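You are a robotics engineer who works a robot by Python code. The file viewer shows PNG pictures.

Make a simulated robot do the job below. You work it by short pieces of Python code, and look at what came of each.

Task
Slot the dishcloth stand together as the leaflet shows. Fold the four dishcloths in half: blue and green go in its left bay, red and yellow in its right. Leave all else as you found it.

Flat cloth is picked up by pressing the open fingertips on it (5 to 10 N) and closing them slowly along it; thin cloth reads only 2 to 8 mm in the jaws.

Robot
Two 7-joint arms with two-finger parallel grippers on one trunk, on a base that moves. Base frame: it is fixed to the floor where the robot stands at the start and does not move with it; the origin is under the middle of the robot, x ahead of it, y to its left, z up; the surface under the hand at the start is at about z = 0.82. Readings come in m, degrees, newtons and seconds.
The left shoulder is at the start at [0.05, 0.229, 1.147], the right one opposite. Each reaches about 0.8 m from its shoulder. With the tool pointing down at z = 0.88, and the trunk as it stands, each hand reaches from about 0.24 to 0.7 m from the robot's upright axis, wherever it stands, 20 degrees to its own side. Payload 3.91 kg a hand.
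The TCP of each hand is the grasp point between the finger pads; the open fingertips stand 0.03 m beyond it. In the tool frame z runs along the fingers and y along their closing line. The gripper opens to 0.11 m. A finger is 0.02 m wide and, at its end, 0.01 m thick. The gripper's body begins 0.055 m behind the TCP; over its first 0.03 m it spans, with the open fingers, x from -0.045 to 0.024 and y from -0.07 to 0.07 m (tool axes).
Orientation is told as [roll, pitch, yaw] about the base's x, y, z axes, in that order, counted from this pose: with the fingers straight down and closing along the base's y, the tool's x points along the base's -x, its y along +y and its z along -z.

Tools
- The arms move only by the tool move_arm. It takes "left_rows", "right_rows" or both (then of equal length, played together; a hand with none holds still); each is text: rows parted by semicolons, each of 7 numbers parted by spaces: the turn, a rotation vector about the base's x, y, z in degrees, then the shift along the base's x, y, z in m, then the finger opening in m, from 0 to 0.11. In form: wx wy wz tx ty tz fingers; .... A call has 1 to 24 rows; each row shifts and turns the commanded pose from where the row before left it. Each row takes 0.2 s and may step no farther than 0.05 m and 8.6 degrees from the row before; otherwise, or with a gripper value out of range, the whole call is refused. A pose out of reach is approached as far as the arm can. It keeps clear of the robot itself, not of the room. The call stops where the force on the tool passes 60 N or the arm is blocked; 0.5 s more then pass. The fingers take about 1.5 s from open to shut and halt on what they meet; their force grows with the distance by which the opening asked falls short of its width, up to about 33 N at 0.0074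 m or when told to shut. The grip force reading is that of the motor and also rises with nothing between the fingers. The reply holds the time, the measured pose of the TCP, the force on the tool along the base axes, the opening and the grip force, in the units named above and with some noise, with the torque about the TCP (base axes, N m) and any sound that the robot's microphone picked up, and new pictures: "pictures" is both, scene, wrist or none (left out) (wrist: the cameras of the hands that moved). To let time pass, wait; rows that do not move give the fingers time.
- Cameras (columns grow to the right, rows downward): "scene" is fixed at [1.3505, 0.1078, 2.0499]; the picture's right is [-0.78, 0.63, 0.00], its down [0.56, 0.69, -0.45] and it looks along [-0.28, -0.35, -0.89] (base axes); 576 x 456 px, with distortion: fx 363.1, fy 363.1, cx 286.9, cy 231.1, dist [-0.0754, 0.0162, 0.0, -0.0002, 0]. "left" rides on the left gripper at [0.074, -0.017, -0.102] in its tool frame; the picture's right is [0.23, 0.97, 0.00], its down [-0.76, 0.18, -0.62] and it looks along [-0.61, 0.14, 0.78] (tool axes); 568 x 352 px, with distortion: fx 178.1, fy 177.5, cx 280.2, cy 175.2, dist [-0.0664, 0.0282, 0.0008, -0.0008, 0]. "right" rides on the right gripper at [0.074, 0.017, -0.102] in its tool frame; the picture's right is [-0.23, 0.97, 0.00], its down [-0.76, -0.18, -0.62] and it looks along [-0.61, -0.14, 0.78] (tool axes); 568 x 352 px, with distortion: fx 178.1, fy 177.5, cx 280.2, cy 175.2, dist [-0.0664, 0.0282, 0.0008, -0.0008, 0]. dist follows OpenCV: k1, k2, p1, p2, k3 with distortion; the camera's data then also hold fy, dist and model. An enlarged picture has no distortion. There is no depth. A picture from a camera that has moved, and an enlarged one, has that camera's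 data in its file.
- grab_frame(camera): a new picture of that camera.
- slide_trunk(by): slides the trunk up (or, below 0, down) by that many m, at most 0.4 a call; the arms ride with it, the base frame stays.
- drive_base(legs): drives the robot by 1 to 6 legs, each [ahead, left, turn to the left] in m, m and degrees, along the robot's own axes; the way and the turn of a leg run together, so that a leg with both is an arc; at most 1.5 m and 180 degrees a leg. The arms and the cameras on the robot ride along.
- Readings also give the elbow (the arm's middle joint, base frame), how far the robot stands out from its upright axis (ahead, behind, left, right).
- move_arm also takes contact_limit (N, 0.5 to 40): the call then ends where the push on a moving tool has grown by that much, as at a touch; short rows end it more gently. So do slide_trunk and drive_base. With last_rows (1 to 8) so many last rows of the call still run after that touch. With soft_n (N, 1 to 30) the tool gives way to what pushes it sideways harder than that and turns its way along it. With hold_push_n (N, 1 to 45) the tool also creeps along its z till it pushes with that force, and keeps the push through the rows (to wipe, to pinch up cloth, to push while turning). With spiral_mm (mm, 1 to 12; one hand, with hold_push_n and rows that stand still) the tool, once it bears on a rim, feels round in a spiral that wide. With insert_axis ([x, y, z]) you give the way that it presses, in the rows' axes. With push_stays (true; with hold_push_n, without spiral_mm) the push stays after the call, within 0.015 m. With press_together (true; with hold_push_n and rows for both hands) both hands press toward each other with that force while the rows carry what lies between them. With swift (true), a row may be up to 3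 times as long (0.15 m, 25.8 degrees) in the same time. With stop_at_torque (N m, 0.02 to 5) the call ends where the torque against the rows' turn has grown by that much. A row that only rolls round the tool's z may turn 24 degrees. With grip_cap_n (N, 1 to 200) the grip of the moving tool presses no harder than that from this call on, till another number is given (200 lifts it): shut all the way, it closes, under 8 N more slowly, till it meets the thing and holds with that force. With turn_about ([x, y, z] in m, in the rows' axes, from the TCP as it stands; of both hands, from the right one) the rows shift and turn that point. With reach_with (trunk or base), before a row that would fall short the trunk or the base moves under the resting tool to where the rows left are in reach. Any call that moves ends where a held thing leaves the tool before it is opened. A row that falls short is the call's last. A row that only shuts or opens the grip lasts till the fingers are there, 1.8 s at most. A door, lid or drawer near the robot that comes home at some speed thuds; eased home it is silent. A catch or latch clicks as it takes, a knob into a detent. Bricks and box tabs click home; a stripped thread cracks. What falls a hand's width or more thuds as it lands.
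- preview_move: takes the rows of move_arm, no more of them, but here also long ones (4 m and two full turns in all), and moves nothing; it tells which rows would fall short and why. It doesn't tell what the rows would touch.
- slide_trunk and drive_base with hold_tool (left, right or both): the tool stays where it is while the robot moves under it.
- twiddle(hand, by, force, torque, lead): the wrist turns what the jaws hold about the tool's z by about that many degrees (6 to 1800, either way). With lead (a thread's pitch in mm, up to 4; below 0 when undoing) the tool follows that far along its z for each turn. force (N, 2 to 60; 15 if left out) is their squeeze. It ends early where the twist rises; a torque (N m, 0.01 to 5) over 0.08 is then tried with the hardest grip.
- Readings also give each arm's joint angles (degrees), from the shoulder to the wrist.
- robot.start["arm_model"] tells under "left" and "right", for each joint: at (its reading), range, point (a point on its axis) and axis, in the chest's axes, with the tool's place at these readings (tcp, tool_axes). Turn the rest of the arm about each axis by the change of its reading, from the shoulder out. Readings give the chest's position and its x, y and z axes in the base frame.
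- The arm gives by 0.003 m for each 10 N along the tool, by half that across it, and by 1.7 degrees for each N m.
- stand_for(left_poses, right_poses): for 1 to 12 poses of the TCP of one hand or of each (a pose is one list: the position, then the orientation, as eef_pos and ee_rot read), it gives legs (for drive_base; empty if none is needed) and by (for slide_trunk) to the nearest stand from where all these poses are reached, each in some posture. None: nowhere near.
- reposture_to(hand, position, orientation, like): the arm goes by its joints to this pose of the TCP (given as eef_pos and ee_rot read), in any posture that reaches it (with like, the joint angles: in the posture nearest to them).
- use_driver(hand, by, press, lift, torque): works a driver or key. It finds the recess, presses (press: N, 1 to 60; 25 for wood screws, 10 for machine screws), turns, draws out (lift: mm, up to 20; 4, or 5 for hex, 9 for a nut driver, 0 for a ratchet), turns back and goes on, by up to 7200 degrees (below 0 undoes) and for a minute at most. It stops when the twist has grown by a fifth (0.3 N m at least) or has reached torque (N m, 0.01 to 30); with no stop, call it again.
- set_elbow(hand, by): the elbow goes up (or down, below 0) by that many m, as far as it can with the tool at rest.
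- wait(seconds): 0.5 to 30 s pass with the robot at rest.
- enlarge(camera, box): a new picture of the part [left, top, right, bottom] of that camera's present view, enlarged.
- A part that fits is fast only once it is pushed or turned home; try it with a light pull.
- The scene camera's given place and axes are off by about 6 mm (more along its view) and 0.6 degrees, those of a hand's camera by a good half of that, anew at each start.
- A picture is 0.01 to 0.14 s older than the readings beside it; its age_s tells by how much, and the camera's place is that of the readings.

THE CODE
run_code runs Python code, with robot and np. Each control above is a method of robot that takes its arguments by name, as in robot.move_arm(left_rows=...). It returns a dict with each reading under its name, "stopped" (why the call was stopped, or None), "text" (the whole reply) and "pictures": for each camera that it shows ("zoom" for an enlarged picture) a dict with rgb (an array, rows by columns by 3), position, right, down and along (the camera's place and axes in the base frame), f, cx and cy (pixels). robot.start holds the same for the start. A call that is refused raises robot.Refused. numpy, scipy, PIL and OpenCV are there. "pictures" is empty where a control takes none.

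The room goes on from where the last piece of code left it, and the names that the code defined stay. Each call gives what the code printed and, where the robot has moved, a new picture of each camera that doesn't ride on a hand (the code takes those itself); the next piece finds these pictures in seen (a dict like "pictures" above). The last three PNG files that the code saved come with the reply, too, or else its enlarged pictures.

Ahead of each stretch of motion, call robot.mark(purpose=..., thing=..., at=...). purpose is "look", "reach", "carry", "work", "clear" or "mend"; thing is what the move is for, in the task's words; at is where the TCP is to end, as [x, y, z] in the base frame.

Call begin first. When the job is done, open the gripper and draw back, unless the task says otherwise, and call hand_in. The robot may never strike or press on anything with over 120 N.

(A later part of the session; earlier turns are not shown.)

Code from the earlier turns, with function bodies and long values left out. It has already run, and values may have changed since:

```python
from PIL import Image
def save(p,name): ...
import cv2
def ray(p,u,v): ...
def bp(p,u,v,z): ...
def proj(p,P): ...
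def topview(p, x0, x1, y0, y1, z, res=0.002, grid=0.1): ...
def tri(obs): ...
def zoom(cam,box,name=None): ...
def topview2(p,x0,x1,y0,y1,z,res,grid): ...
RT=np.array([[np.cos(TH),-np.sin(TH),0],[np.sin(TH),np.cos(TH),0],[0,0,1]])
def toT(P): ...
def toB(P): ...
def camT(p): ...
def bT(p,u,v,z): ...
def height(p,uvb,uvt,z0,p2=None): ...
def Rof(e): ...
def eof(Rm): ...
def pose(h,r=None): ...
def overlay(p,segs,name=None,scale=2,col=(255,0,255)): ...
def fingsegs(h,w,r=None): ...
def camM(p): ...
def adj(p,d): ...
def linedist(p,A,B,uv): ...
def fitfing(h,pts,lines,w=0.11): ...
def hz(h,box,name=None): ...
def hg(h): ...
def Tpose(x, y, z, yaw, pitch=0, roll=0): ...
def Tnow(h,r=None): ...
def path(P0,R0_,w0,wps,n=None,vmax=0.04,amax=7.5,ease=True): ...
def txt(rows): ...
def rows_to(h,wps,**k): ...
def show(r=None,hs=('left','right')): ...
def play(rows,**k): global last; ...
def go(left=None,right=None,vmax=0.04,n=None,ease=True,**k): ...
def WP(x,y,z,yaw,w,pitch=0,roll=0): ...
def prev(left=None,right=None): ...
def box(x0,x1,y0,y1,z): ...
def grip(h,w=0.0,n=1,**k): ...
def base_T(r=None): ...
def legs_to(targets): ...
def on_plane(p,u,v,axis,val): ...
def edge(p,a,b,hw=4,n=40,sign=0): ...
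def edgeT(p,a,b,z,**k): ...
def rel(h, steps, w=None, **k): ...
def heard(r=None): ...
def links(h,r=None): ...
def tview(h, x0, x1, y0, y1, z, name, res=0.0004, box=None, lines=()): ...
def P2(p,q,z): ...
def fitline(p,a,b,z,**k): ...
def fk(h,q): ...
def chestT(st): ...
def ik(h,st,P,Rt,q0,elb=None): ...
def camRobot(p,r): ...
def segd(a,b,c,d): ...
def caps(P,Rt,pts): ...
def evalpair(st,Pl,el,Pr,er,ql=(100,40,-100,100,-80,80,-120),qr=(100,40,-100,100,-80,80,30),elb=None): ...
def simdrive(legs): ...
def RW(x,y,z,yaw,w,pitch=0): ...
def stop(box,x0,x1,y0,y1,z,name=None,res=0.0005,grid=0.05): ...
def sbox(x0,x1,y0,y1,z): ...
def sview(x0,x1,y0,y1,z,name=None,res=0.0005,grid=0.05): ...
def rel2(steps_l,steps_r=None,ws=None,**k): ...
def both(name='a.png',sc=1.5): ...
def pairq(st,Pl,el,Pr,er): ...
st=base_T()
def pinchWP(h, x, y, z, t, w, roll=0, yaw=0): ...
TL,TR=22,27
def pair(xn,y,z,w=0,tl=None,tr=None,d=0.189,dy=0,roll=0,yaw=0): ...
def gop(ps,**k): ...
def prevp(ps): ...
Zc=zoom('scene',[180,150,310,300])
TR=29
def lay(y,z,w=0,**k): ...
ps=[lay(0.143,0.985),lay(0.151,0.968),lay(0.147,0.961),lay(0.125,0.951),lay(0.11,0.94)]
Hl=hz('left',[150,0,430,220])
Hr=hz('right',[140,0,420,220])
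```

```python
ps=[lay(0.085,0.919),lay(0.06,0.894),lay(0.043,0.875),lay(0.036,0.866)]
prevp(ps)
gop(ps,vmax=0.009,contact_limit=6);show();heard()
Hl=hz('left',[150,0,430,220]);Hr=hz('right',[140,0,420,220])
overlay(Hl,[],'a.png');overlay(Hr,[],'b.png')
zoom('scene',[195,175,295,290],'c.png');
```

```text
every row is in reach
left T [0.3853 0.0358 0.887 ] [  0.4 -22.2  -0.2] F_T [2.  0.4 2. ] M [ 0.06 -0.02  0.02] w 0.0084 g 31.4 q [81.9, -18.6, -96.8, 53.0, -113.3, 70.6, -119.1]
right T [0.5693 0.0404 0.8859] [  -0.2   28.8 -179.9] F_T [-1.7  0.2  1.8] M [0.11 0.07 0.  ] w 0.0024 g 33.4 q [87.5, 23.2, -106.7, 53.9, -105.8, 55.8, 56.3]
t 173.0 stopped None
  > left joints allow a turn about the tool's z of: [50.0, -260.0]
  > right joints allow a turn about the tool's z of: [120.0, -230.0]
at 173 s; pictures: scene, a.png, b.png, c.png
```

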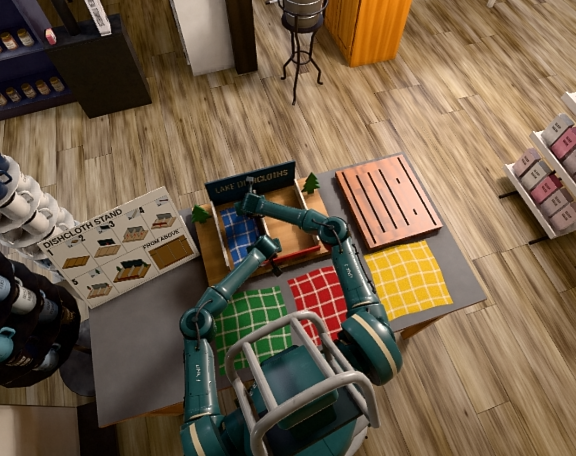

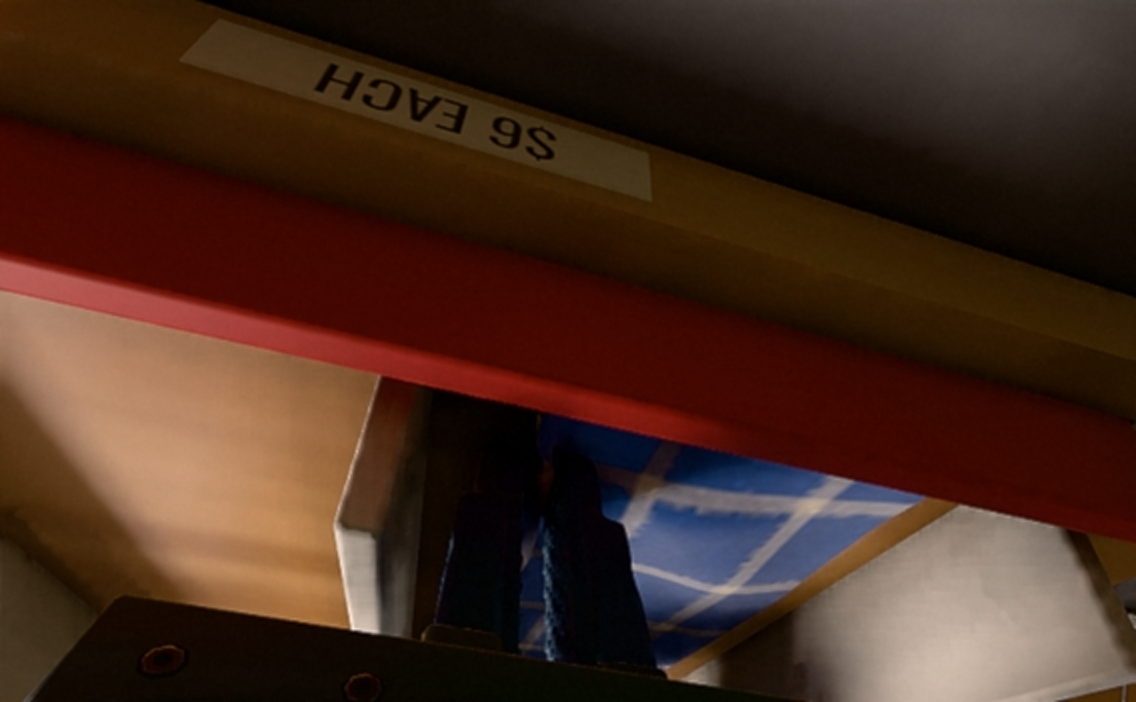

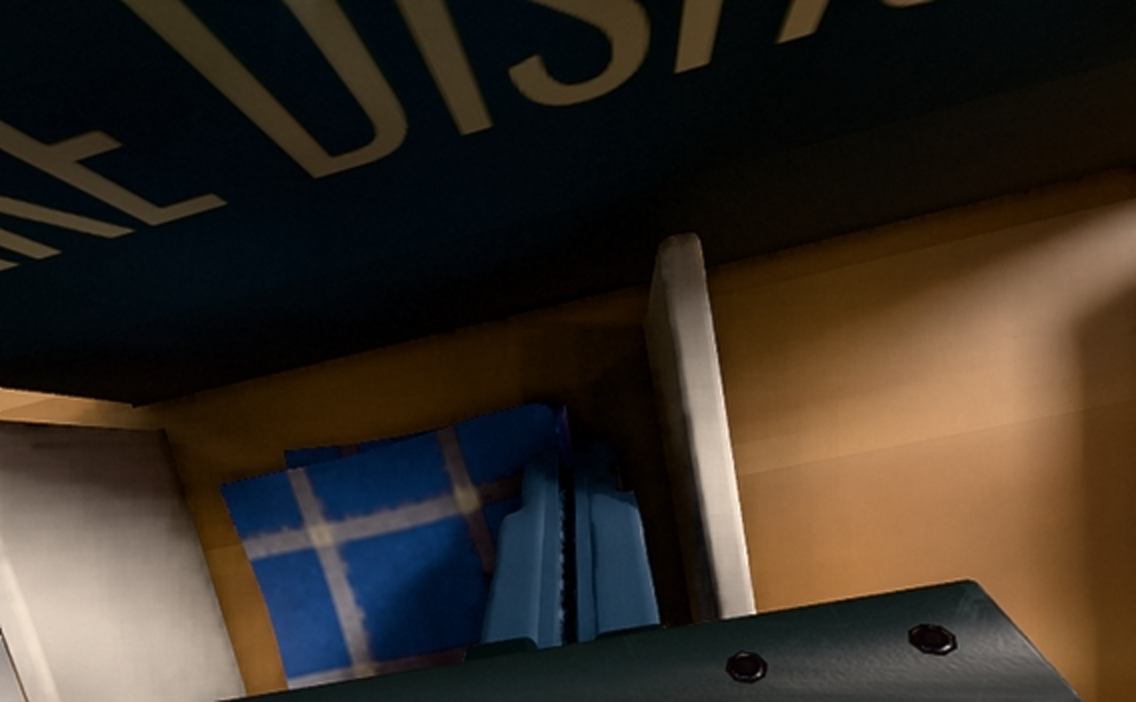

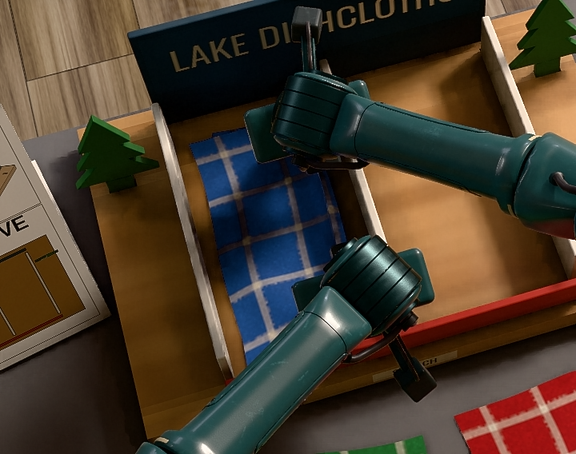

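```python
def bright(p,name,g=0.6,sc=2):
    im=(255*(p['rgb']/255.)**g).astype(np.uint8);Image.fromarray(cv2.resize(im,None,fx=sc,fy=sc,interpolation=cv2.INTER_CUBIC)).save(name)
print('top corner',bT(Hr,221/2,487/2,0.854),'bottom corner',bT(Hr,286/2,451/2,0.851),'wall foot',bT(Hr,166/2,432/2,0.848),'fold',bT(Hr,566/2,408/2,0.865))
bright(hz('right',[170,100,340,210]),'a.png');bright(hz('left',[240,100,410,210]),'b.png');bright(zoom('scene',[210,195,275,275]),'c.png')
```

```text
top corner [0.6024 0.1491 0.854 ] bottom corner [0.6091 0.1265 0.851 ] wall foot [0.6236 0.167  0.848 ] fold [0.6018 0.037  0.865 ]
at 173 s; pictures: a.png, b.png, c.png
```

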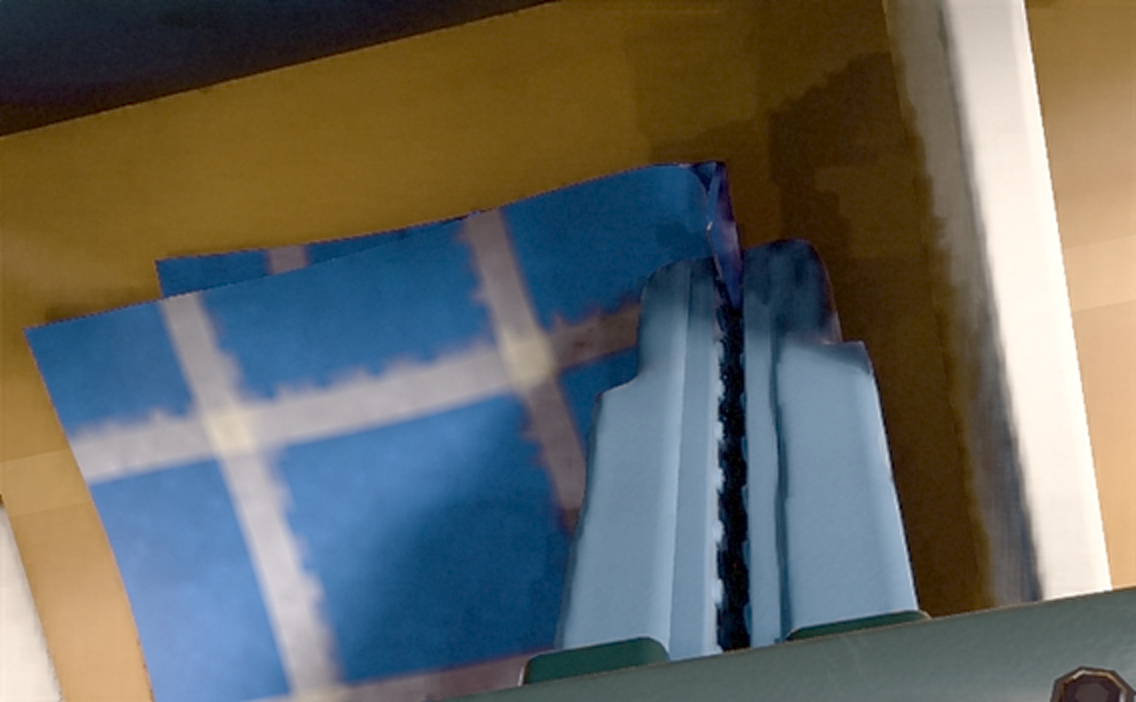

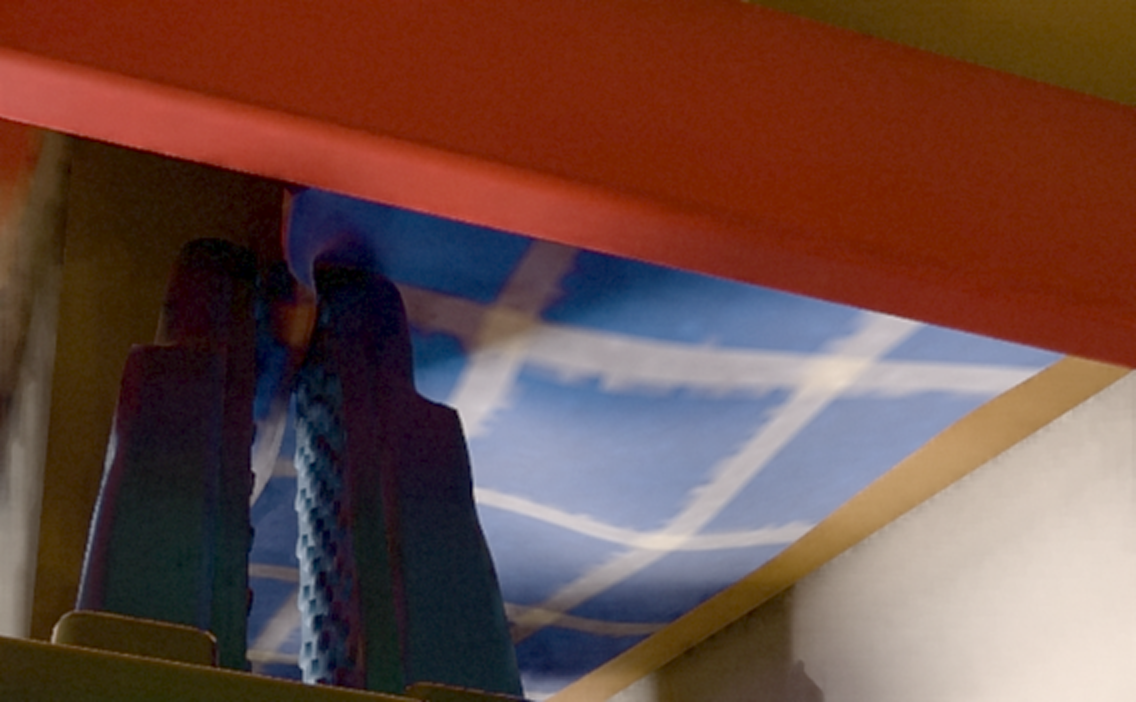

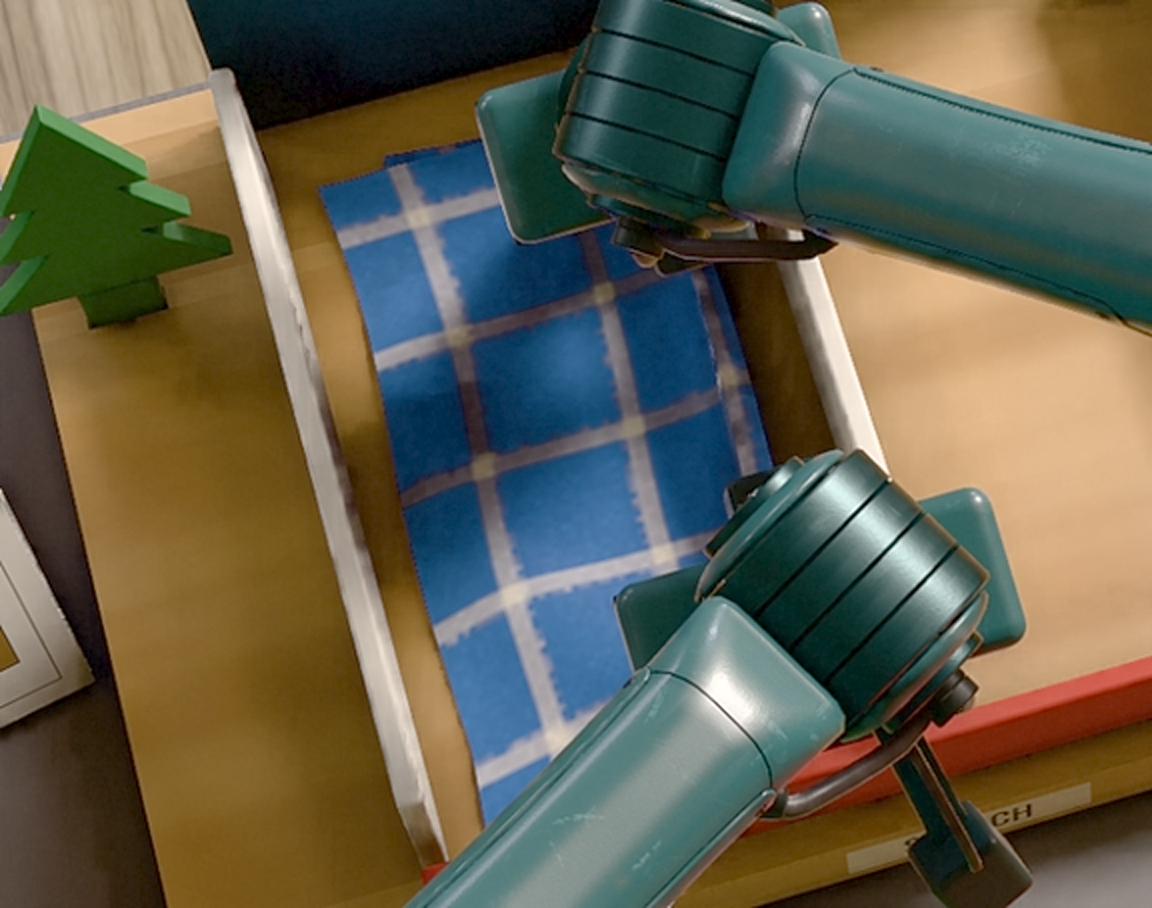

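```python
def lay2(y,z,tl,rl,tr,rr,w=0,xn=0.394,d=0.187,dy=0.004):
    return pinchWP('left',xn,y,z,tl,w,rl),pinchWP('right',xn+d,y+dy,z,tr,w,rr)
up=[lay2(0.06,0.90,20,-4,28,0),lay2(0.10,0.96,13,-14,26,6),lay2(0.12,1.0,9,-20,24,10)]
dn=[lay2(0.13,0.98,9,-20,24,12),lay2(0.167,0.968,9,-20,25,15),lay2(0.11,0.935,9,-20,24,8),lay2(0.06,0.89,9,-20,22,-3),lay2(0.025,0.868,9,-20,22,-10)]
prevp(up+dn)
for p in up+dn:
    a=pairq(st,toT(p[0][0]),eof(RT.T@p[0][1]),toT(p[1][0]),eof(RT.T@p[1][1]));print('err %.0f gap %.3f q2 %.0f q4 %.0f %.0f'%a)
```

```text
every row is in reach
err 0 gap 0.017 q2 -12 q4 61 52
err 0 gap 0.029 q2 -2 q4 63 47
err 0 gap 0.032 q2 1 q4 61 41
err 0 gap 0.039 q2 3 q4 62 41
err 0 gap 0.042 q2 8 q4 65 35
err 0 gap 0.039 q2 1 q4 61 43
err 0 gap 0.031 q2 -8 q4 53 40
err 0 gap 0.012 q2 -15 q4 46 40
at 173 s; pictures: scene
```

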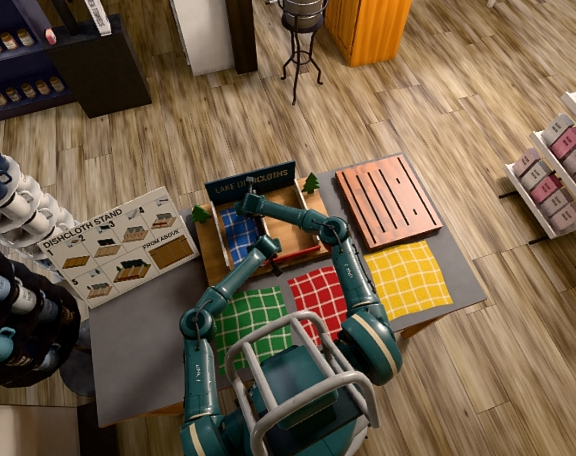

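```python
robot.mark(purpose='mend',thing='blue dishcloth',at=list(toB([0.39,0.125,1.01])))
up=[lay2(0.06,0.90,19,-5,28,0),lay2(0.10,0.955,11,-15,27,6),lay2(0.12,0.992,6,-20,25,10)]
prevp(up)
gop(up,vmax=0.018);show();heard()
Hl=hz('left',[130,0,430,220]);Hr=hz('right',[140,0,420,220])
bright(Hl,'a.png',0.7);bright(Hr,'b.png',0.7)
bright(zoom('scene',[190,170,290,290]),'c.png',0.7)
```

```text
every row is in reach
left T [0.3917 0.1275 1.0117] [-20.3  -5.3   2. ] F_T [ 1.6 -0.5 -0.5] M [ 0.03 -0.04  0.02] w 0.0084 g 30.8 q [88.0, -1.2, -76.9, 55.1, -87.4, 82.3, -139.3]
right T [0.5724 0.1197 1.0109] [-10.9  24.9 175.1] F_T [-1.3 -0.6 -0.5] M [0.07 0.06 0.03] w 0.0024 g 33.0 q [95.4, 13.5, -96.5, 41.6, -94.3, 65.9, 48.7]
t 175.5 stopped None
  > left joints allow a turn about the tool's z of: [30.0, -310.0]
  > right joints allow a turn about the tool's z of: [120.0, -220.0]
at 177 s; pictures: scene, a.png, b.png, c.png
```

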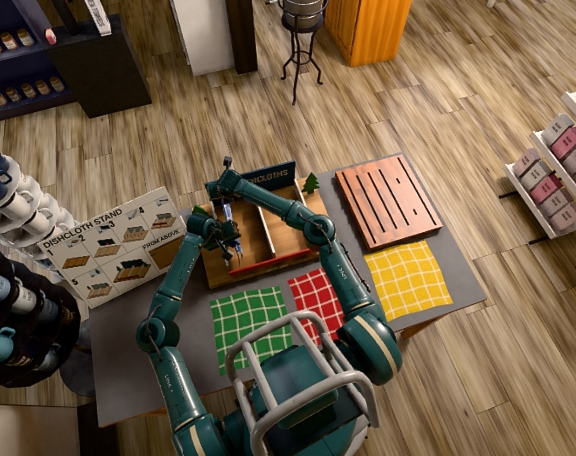

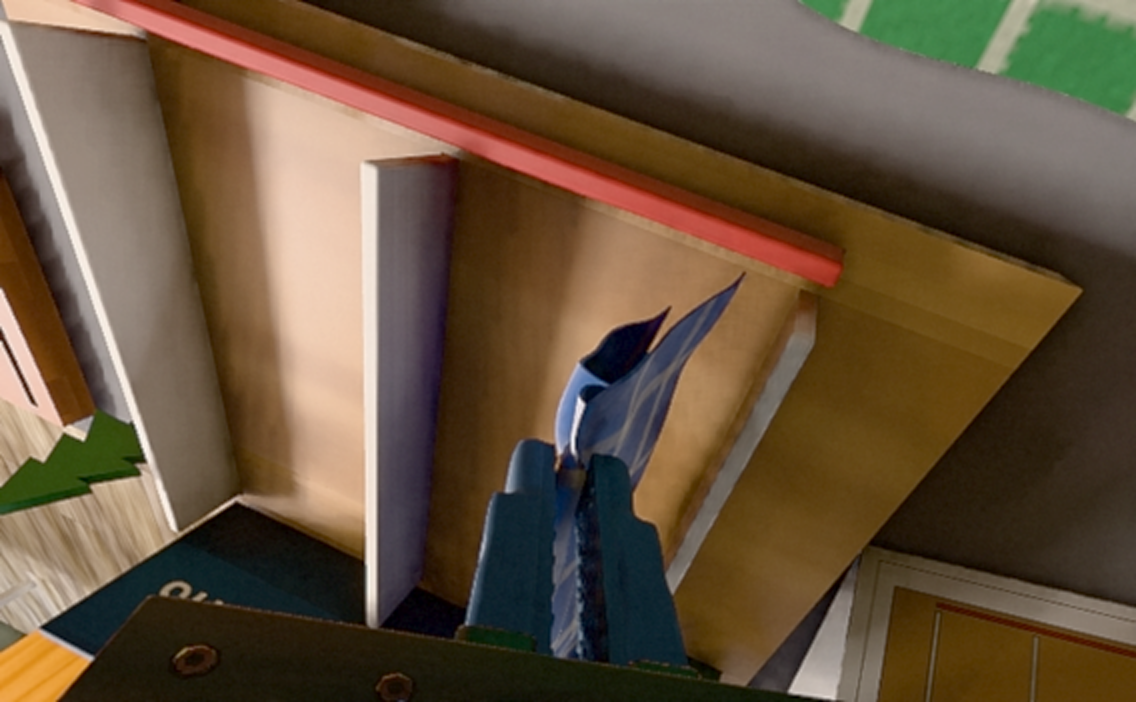

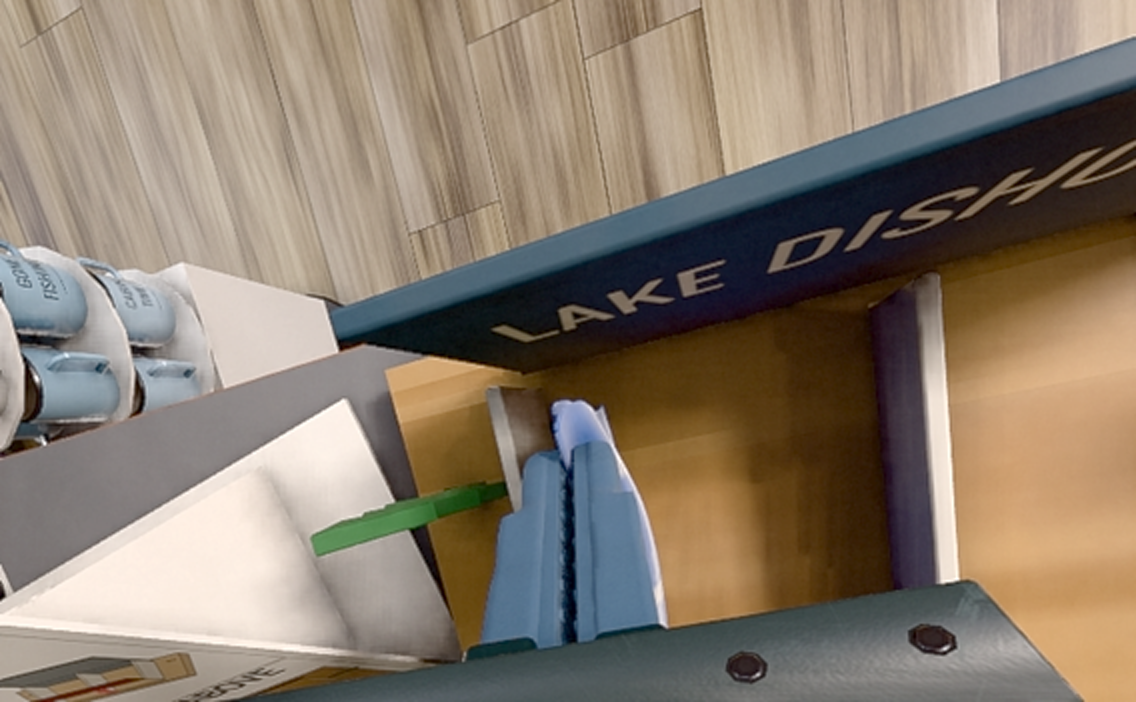

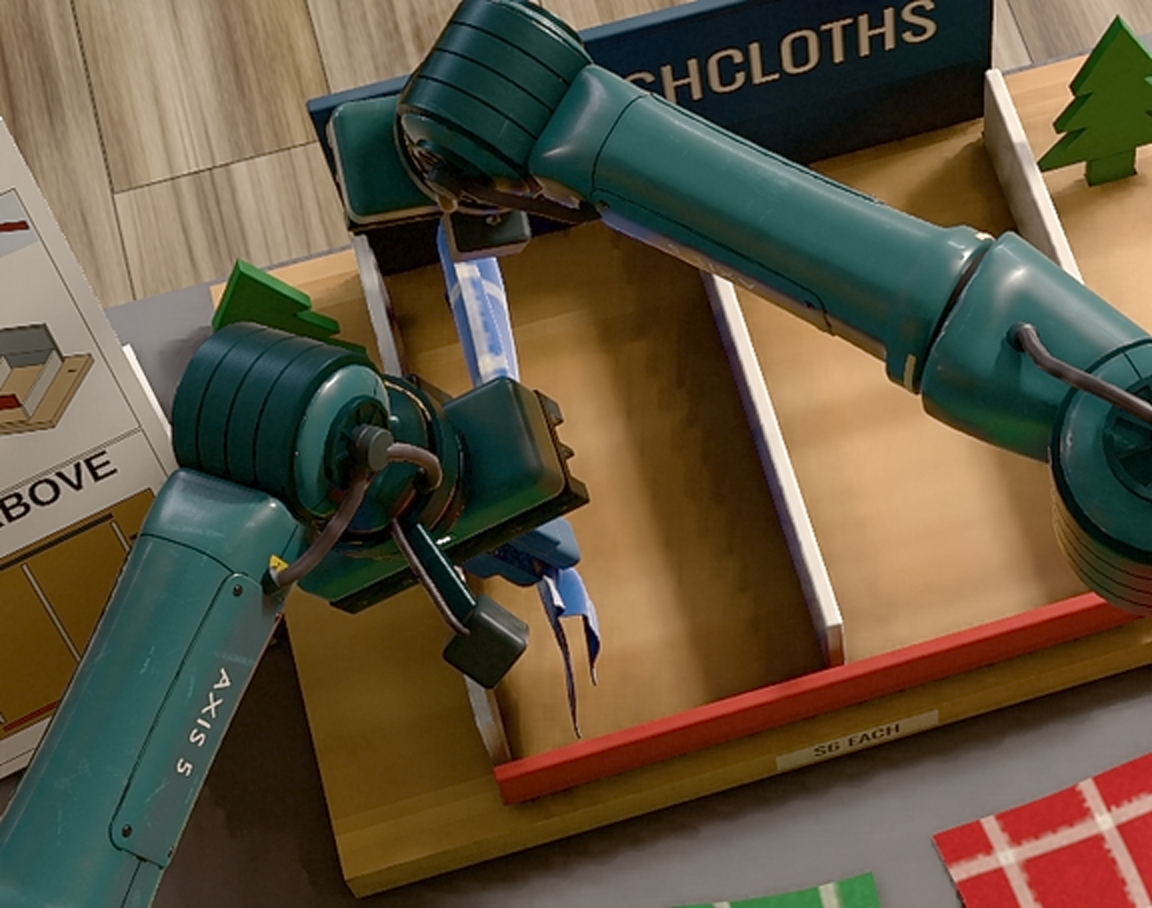

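```python
Zc=zoom('scene',[190,170,290,290])
print([ (toT(t[0]),t[1]) for t in(tri([(Hl,745/2,272/2),(Zc,578/2,737/2)]),tri([(Hl,671/2,306/2),(Zc,595/2,686/2)]))])
print('check: div top', toT(tri([(Hl,371/2,163/2),(Zc,834/2,627/2)])[0]), 'rail end',toT(tri([(Hl,840/2,270/2),(Zc,497/2,778/2)])[0]))
```

```text
[(array([0.3636, 0.1315, 0.8531]), [0.0062, 0.0062]), (array([0.3848, 0.1129, 0.8559]), [0.002, 0.002])]
check: div top [0.3604 0.0004 0.9047] rail end [0.3453 0.1661 0.8825]
at 177 s; pictures: 263_zoom.png
```

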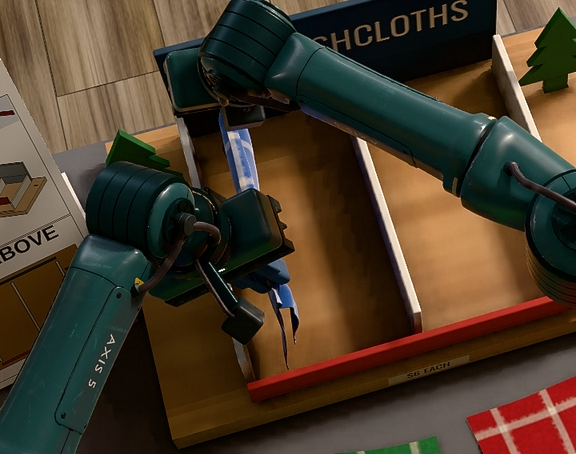

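```python
Hl=hz('left',[260,70,370,160]);bright(Hl,'a.png',0.7)
Zc=zoom('scene',[218,238,268,288]);bright(Zc,'b.png',0.7)
Hr=hz('right',[240,105,330,205]);bright(Hr,'c.png',0.7)
```

```text
at 177 s; pictures: a.png, b.png, c.png
```

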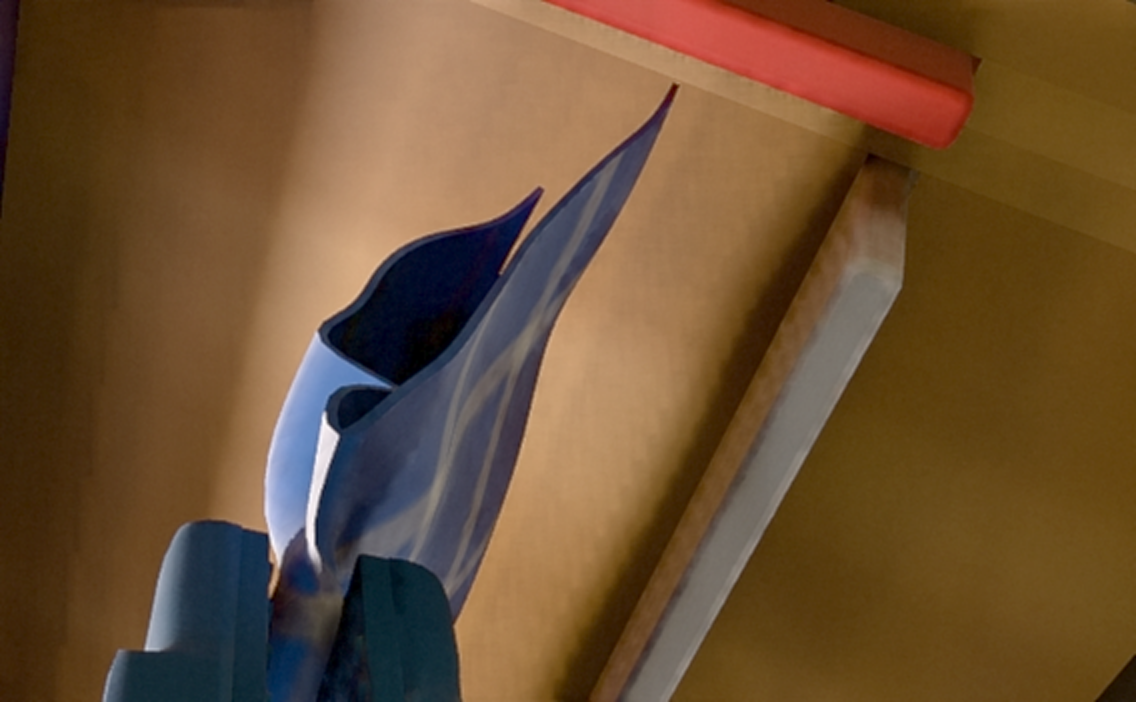

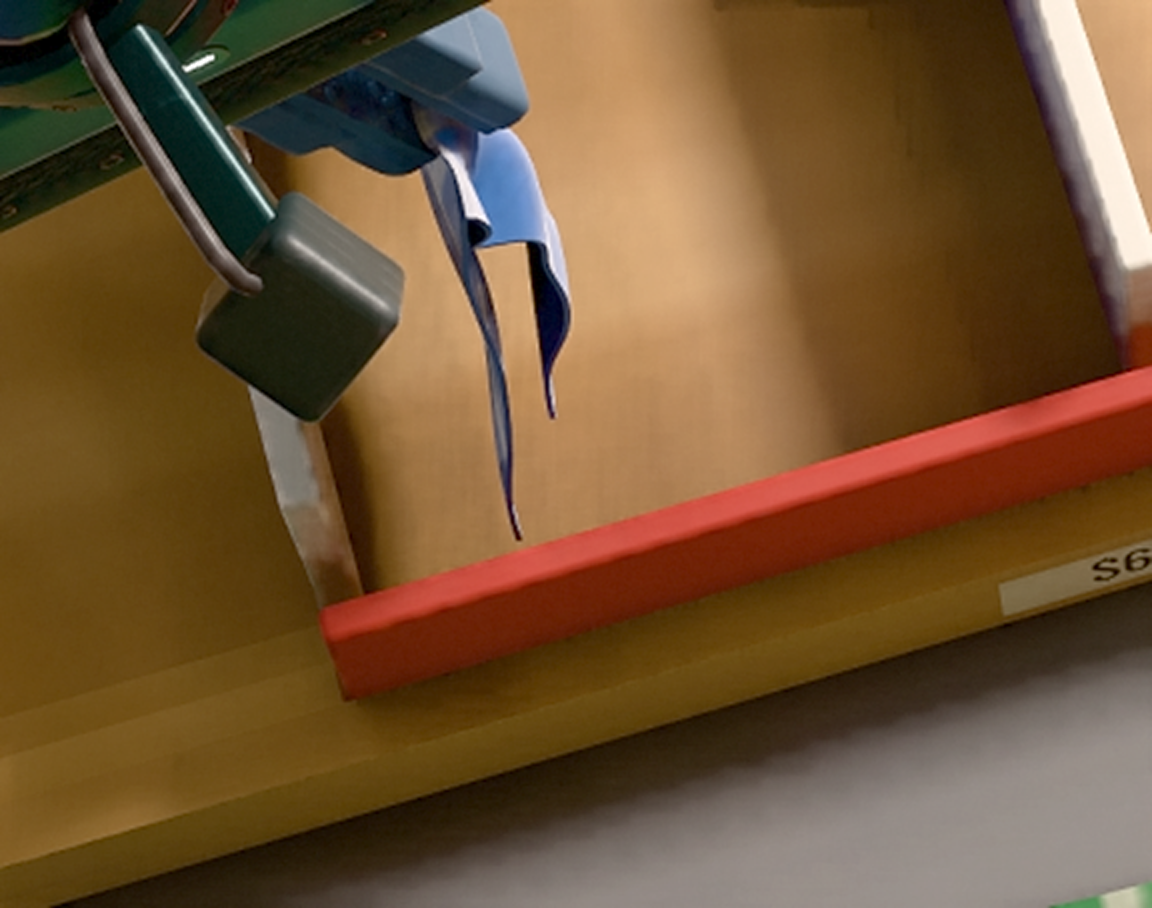

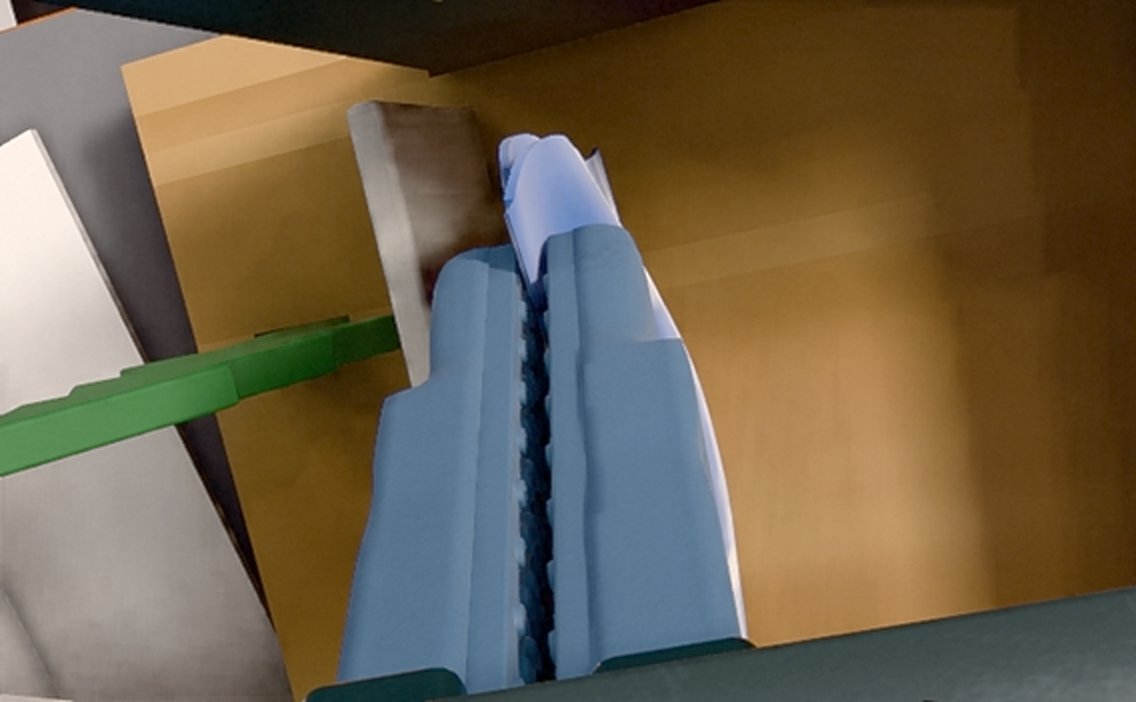

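```python
print([ (toT(t[0]),t[1]) for t in(tri([(Hl,677/2,85/2),(Zc,518/2,540/2)]),tri([(Hl,542/2,187/2),(Zc,553/2,418/2)]),tri([(Hl,335/2,420/2),(Zc,478/2,228/2)]))])
dn=[lay2(0.15,0.988,6,-20,25,13),lay2(0.168,0.978,6,-20,25,15),lay2(0.168,0.966,6,-20,25,15)]
prevp(dn)
gop(dn,vmax=0.012);show();heard()
Hl=hz('left',[200,40,400,200]);bright(Hl,'a.png',0.7)
Hr=hz('right',[180,80,380,220]);bright(Hr,'b.png',0.7)
Zc=zoom('scene',[190,170,290,290]);bright(Zc,'c.png',0.7)
```

```text
[(array([0.3591, 0.1273, 0.8652]), [0.0009, 0.0009]), (array([0.3772, 0.1141, 0.8753]), [0.0006, 0.0006]), (array([0.3696, 0.1169, 0.9865]), [0.0005, 0.0005])]
every row is in reach
left T [0.3922 0.1753 0.9865] [-19.8  -5.5   1.9] F_T [ 1.  -0.1 -0.4] M [-0.01 -0.03  0.02] w 0.0084 g 31.0 q [85.3, 5.5, -77.6, 59.2, -88.1, 81.2, -142.5]
right T [0.5717 0.1673 0.9841] [-16.1  24.3 173.3] F_T [-0.7 -0.8 -0.2] M [0.07 0.09 0.05] w 0.0024 g 32.6 q [91.5, 6.3, -94.5, 32.4, -93.0, 60.9, 47.2]
t 179.3 stopped None
  > left joints allow a turn about the tool's z of: [30.0, -310.0]
  > right joints allow a turn about the tool's z of: [120.0, -220.0]
at 179 s; pictures: scene, a.png, b.png, c.png
```

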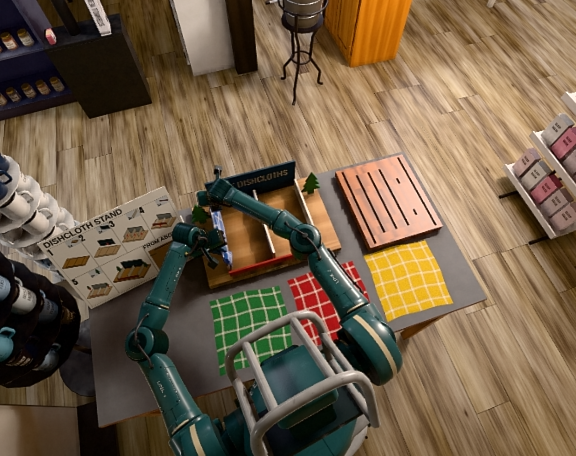

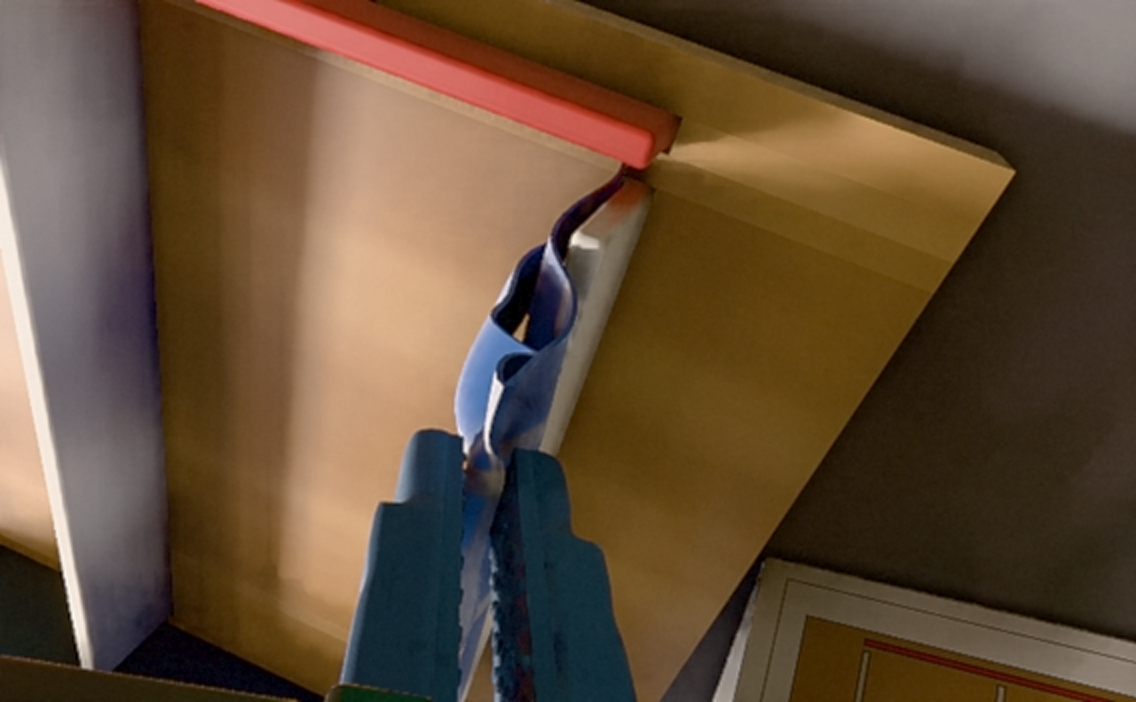

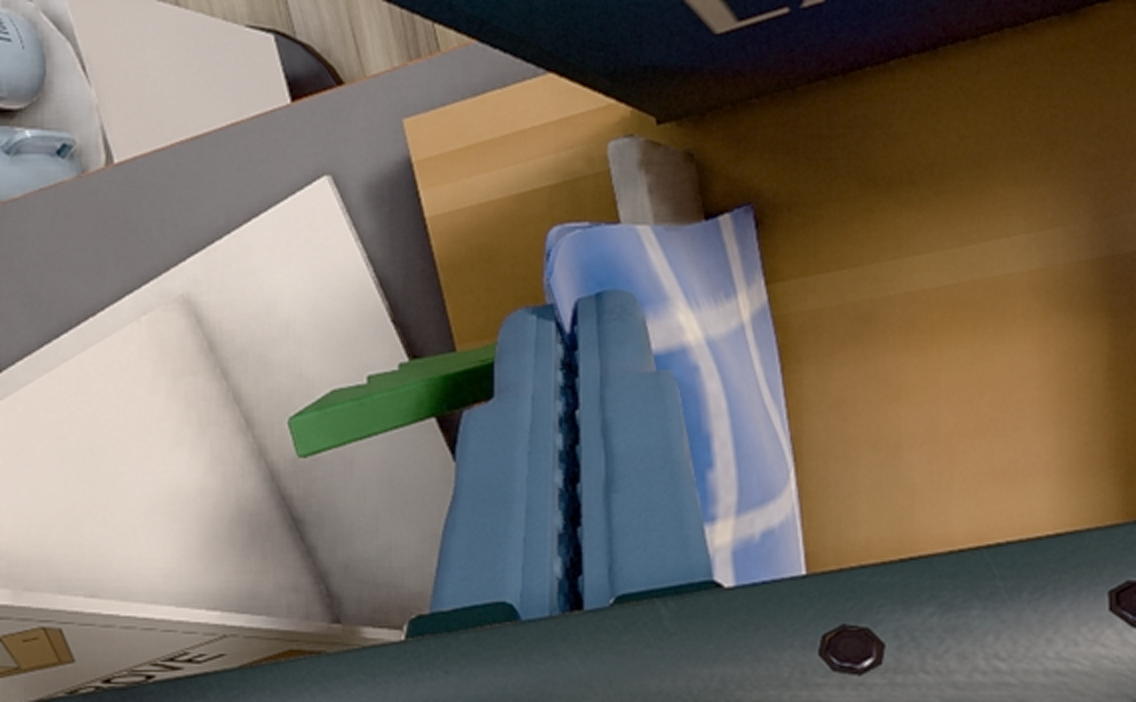

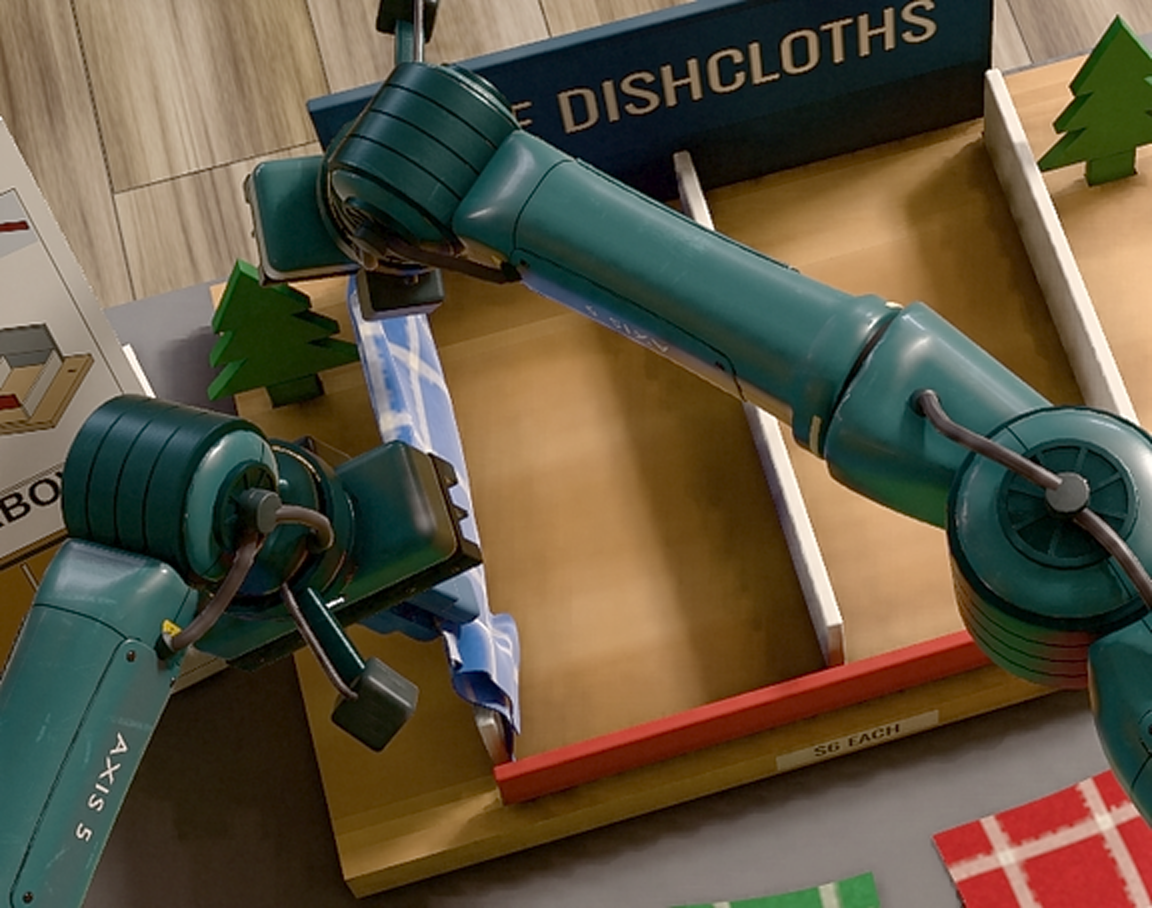

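```python
dn=[lay2(0.15,0.959,6,-20,25,12,xn=0.395),lay2(0.125,0.948,6,-20,25,8,xn=0.397),lay2(0.09,0.92,7,-20,25,3,xn=0.398),lay2(0.06,0.892,8,-20,26,-3,xn=0.397),lay2(0.036,0.874,9,-20,27,-8,xn=0.396),lay2(0.025,0.870,9,-20,27,-10,xn=0.396)]
prevp(dn)
gop(dn,vmax=0.011);show();heard()
Hl=hz('left',[200,40,440,220]);bright(Hl,'a.png',0.7)
Hr=hz('right',[150,80,380,220]);bright(Hr,'b.png',0.7)
Zc=zoom('scene',[200,185,290,285]);bright(Zc,'c.png',0.7)
```

```text
every row is in reach
left T [0.3922 0.0326 0.8902] [-20.5  -8.4   3.4] F_T [ 0.8 -0.1  0.2] M [-0.01 -0.06  0.02] w 0.0084 g 31.3 q [77.3, -15.3, -84.5, 44.0, -95.9, 67.0, -137.1]
right T [0.5724 0.0325 0.8902] [  10.5   26.3 -175.2] F_T [-0.7 -0.8 -0.2] M [0.15 0.04 0.04] w 0.0024 g 33.5 q [89.0, 17.5, -110.9, 46.7, -103.6, 62.6, 51.4]
t 183.1 stopped None
  > left joints allow a turn about the tool's z of: [30.0, -130.0]
  > right joints allow a turn about the tool's z of: [120.0, -220.0]
at 183 s; pictures: scene, a.png, b.png, c.png
```

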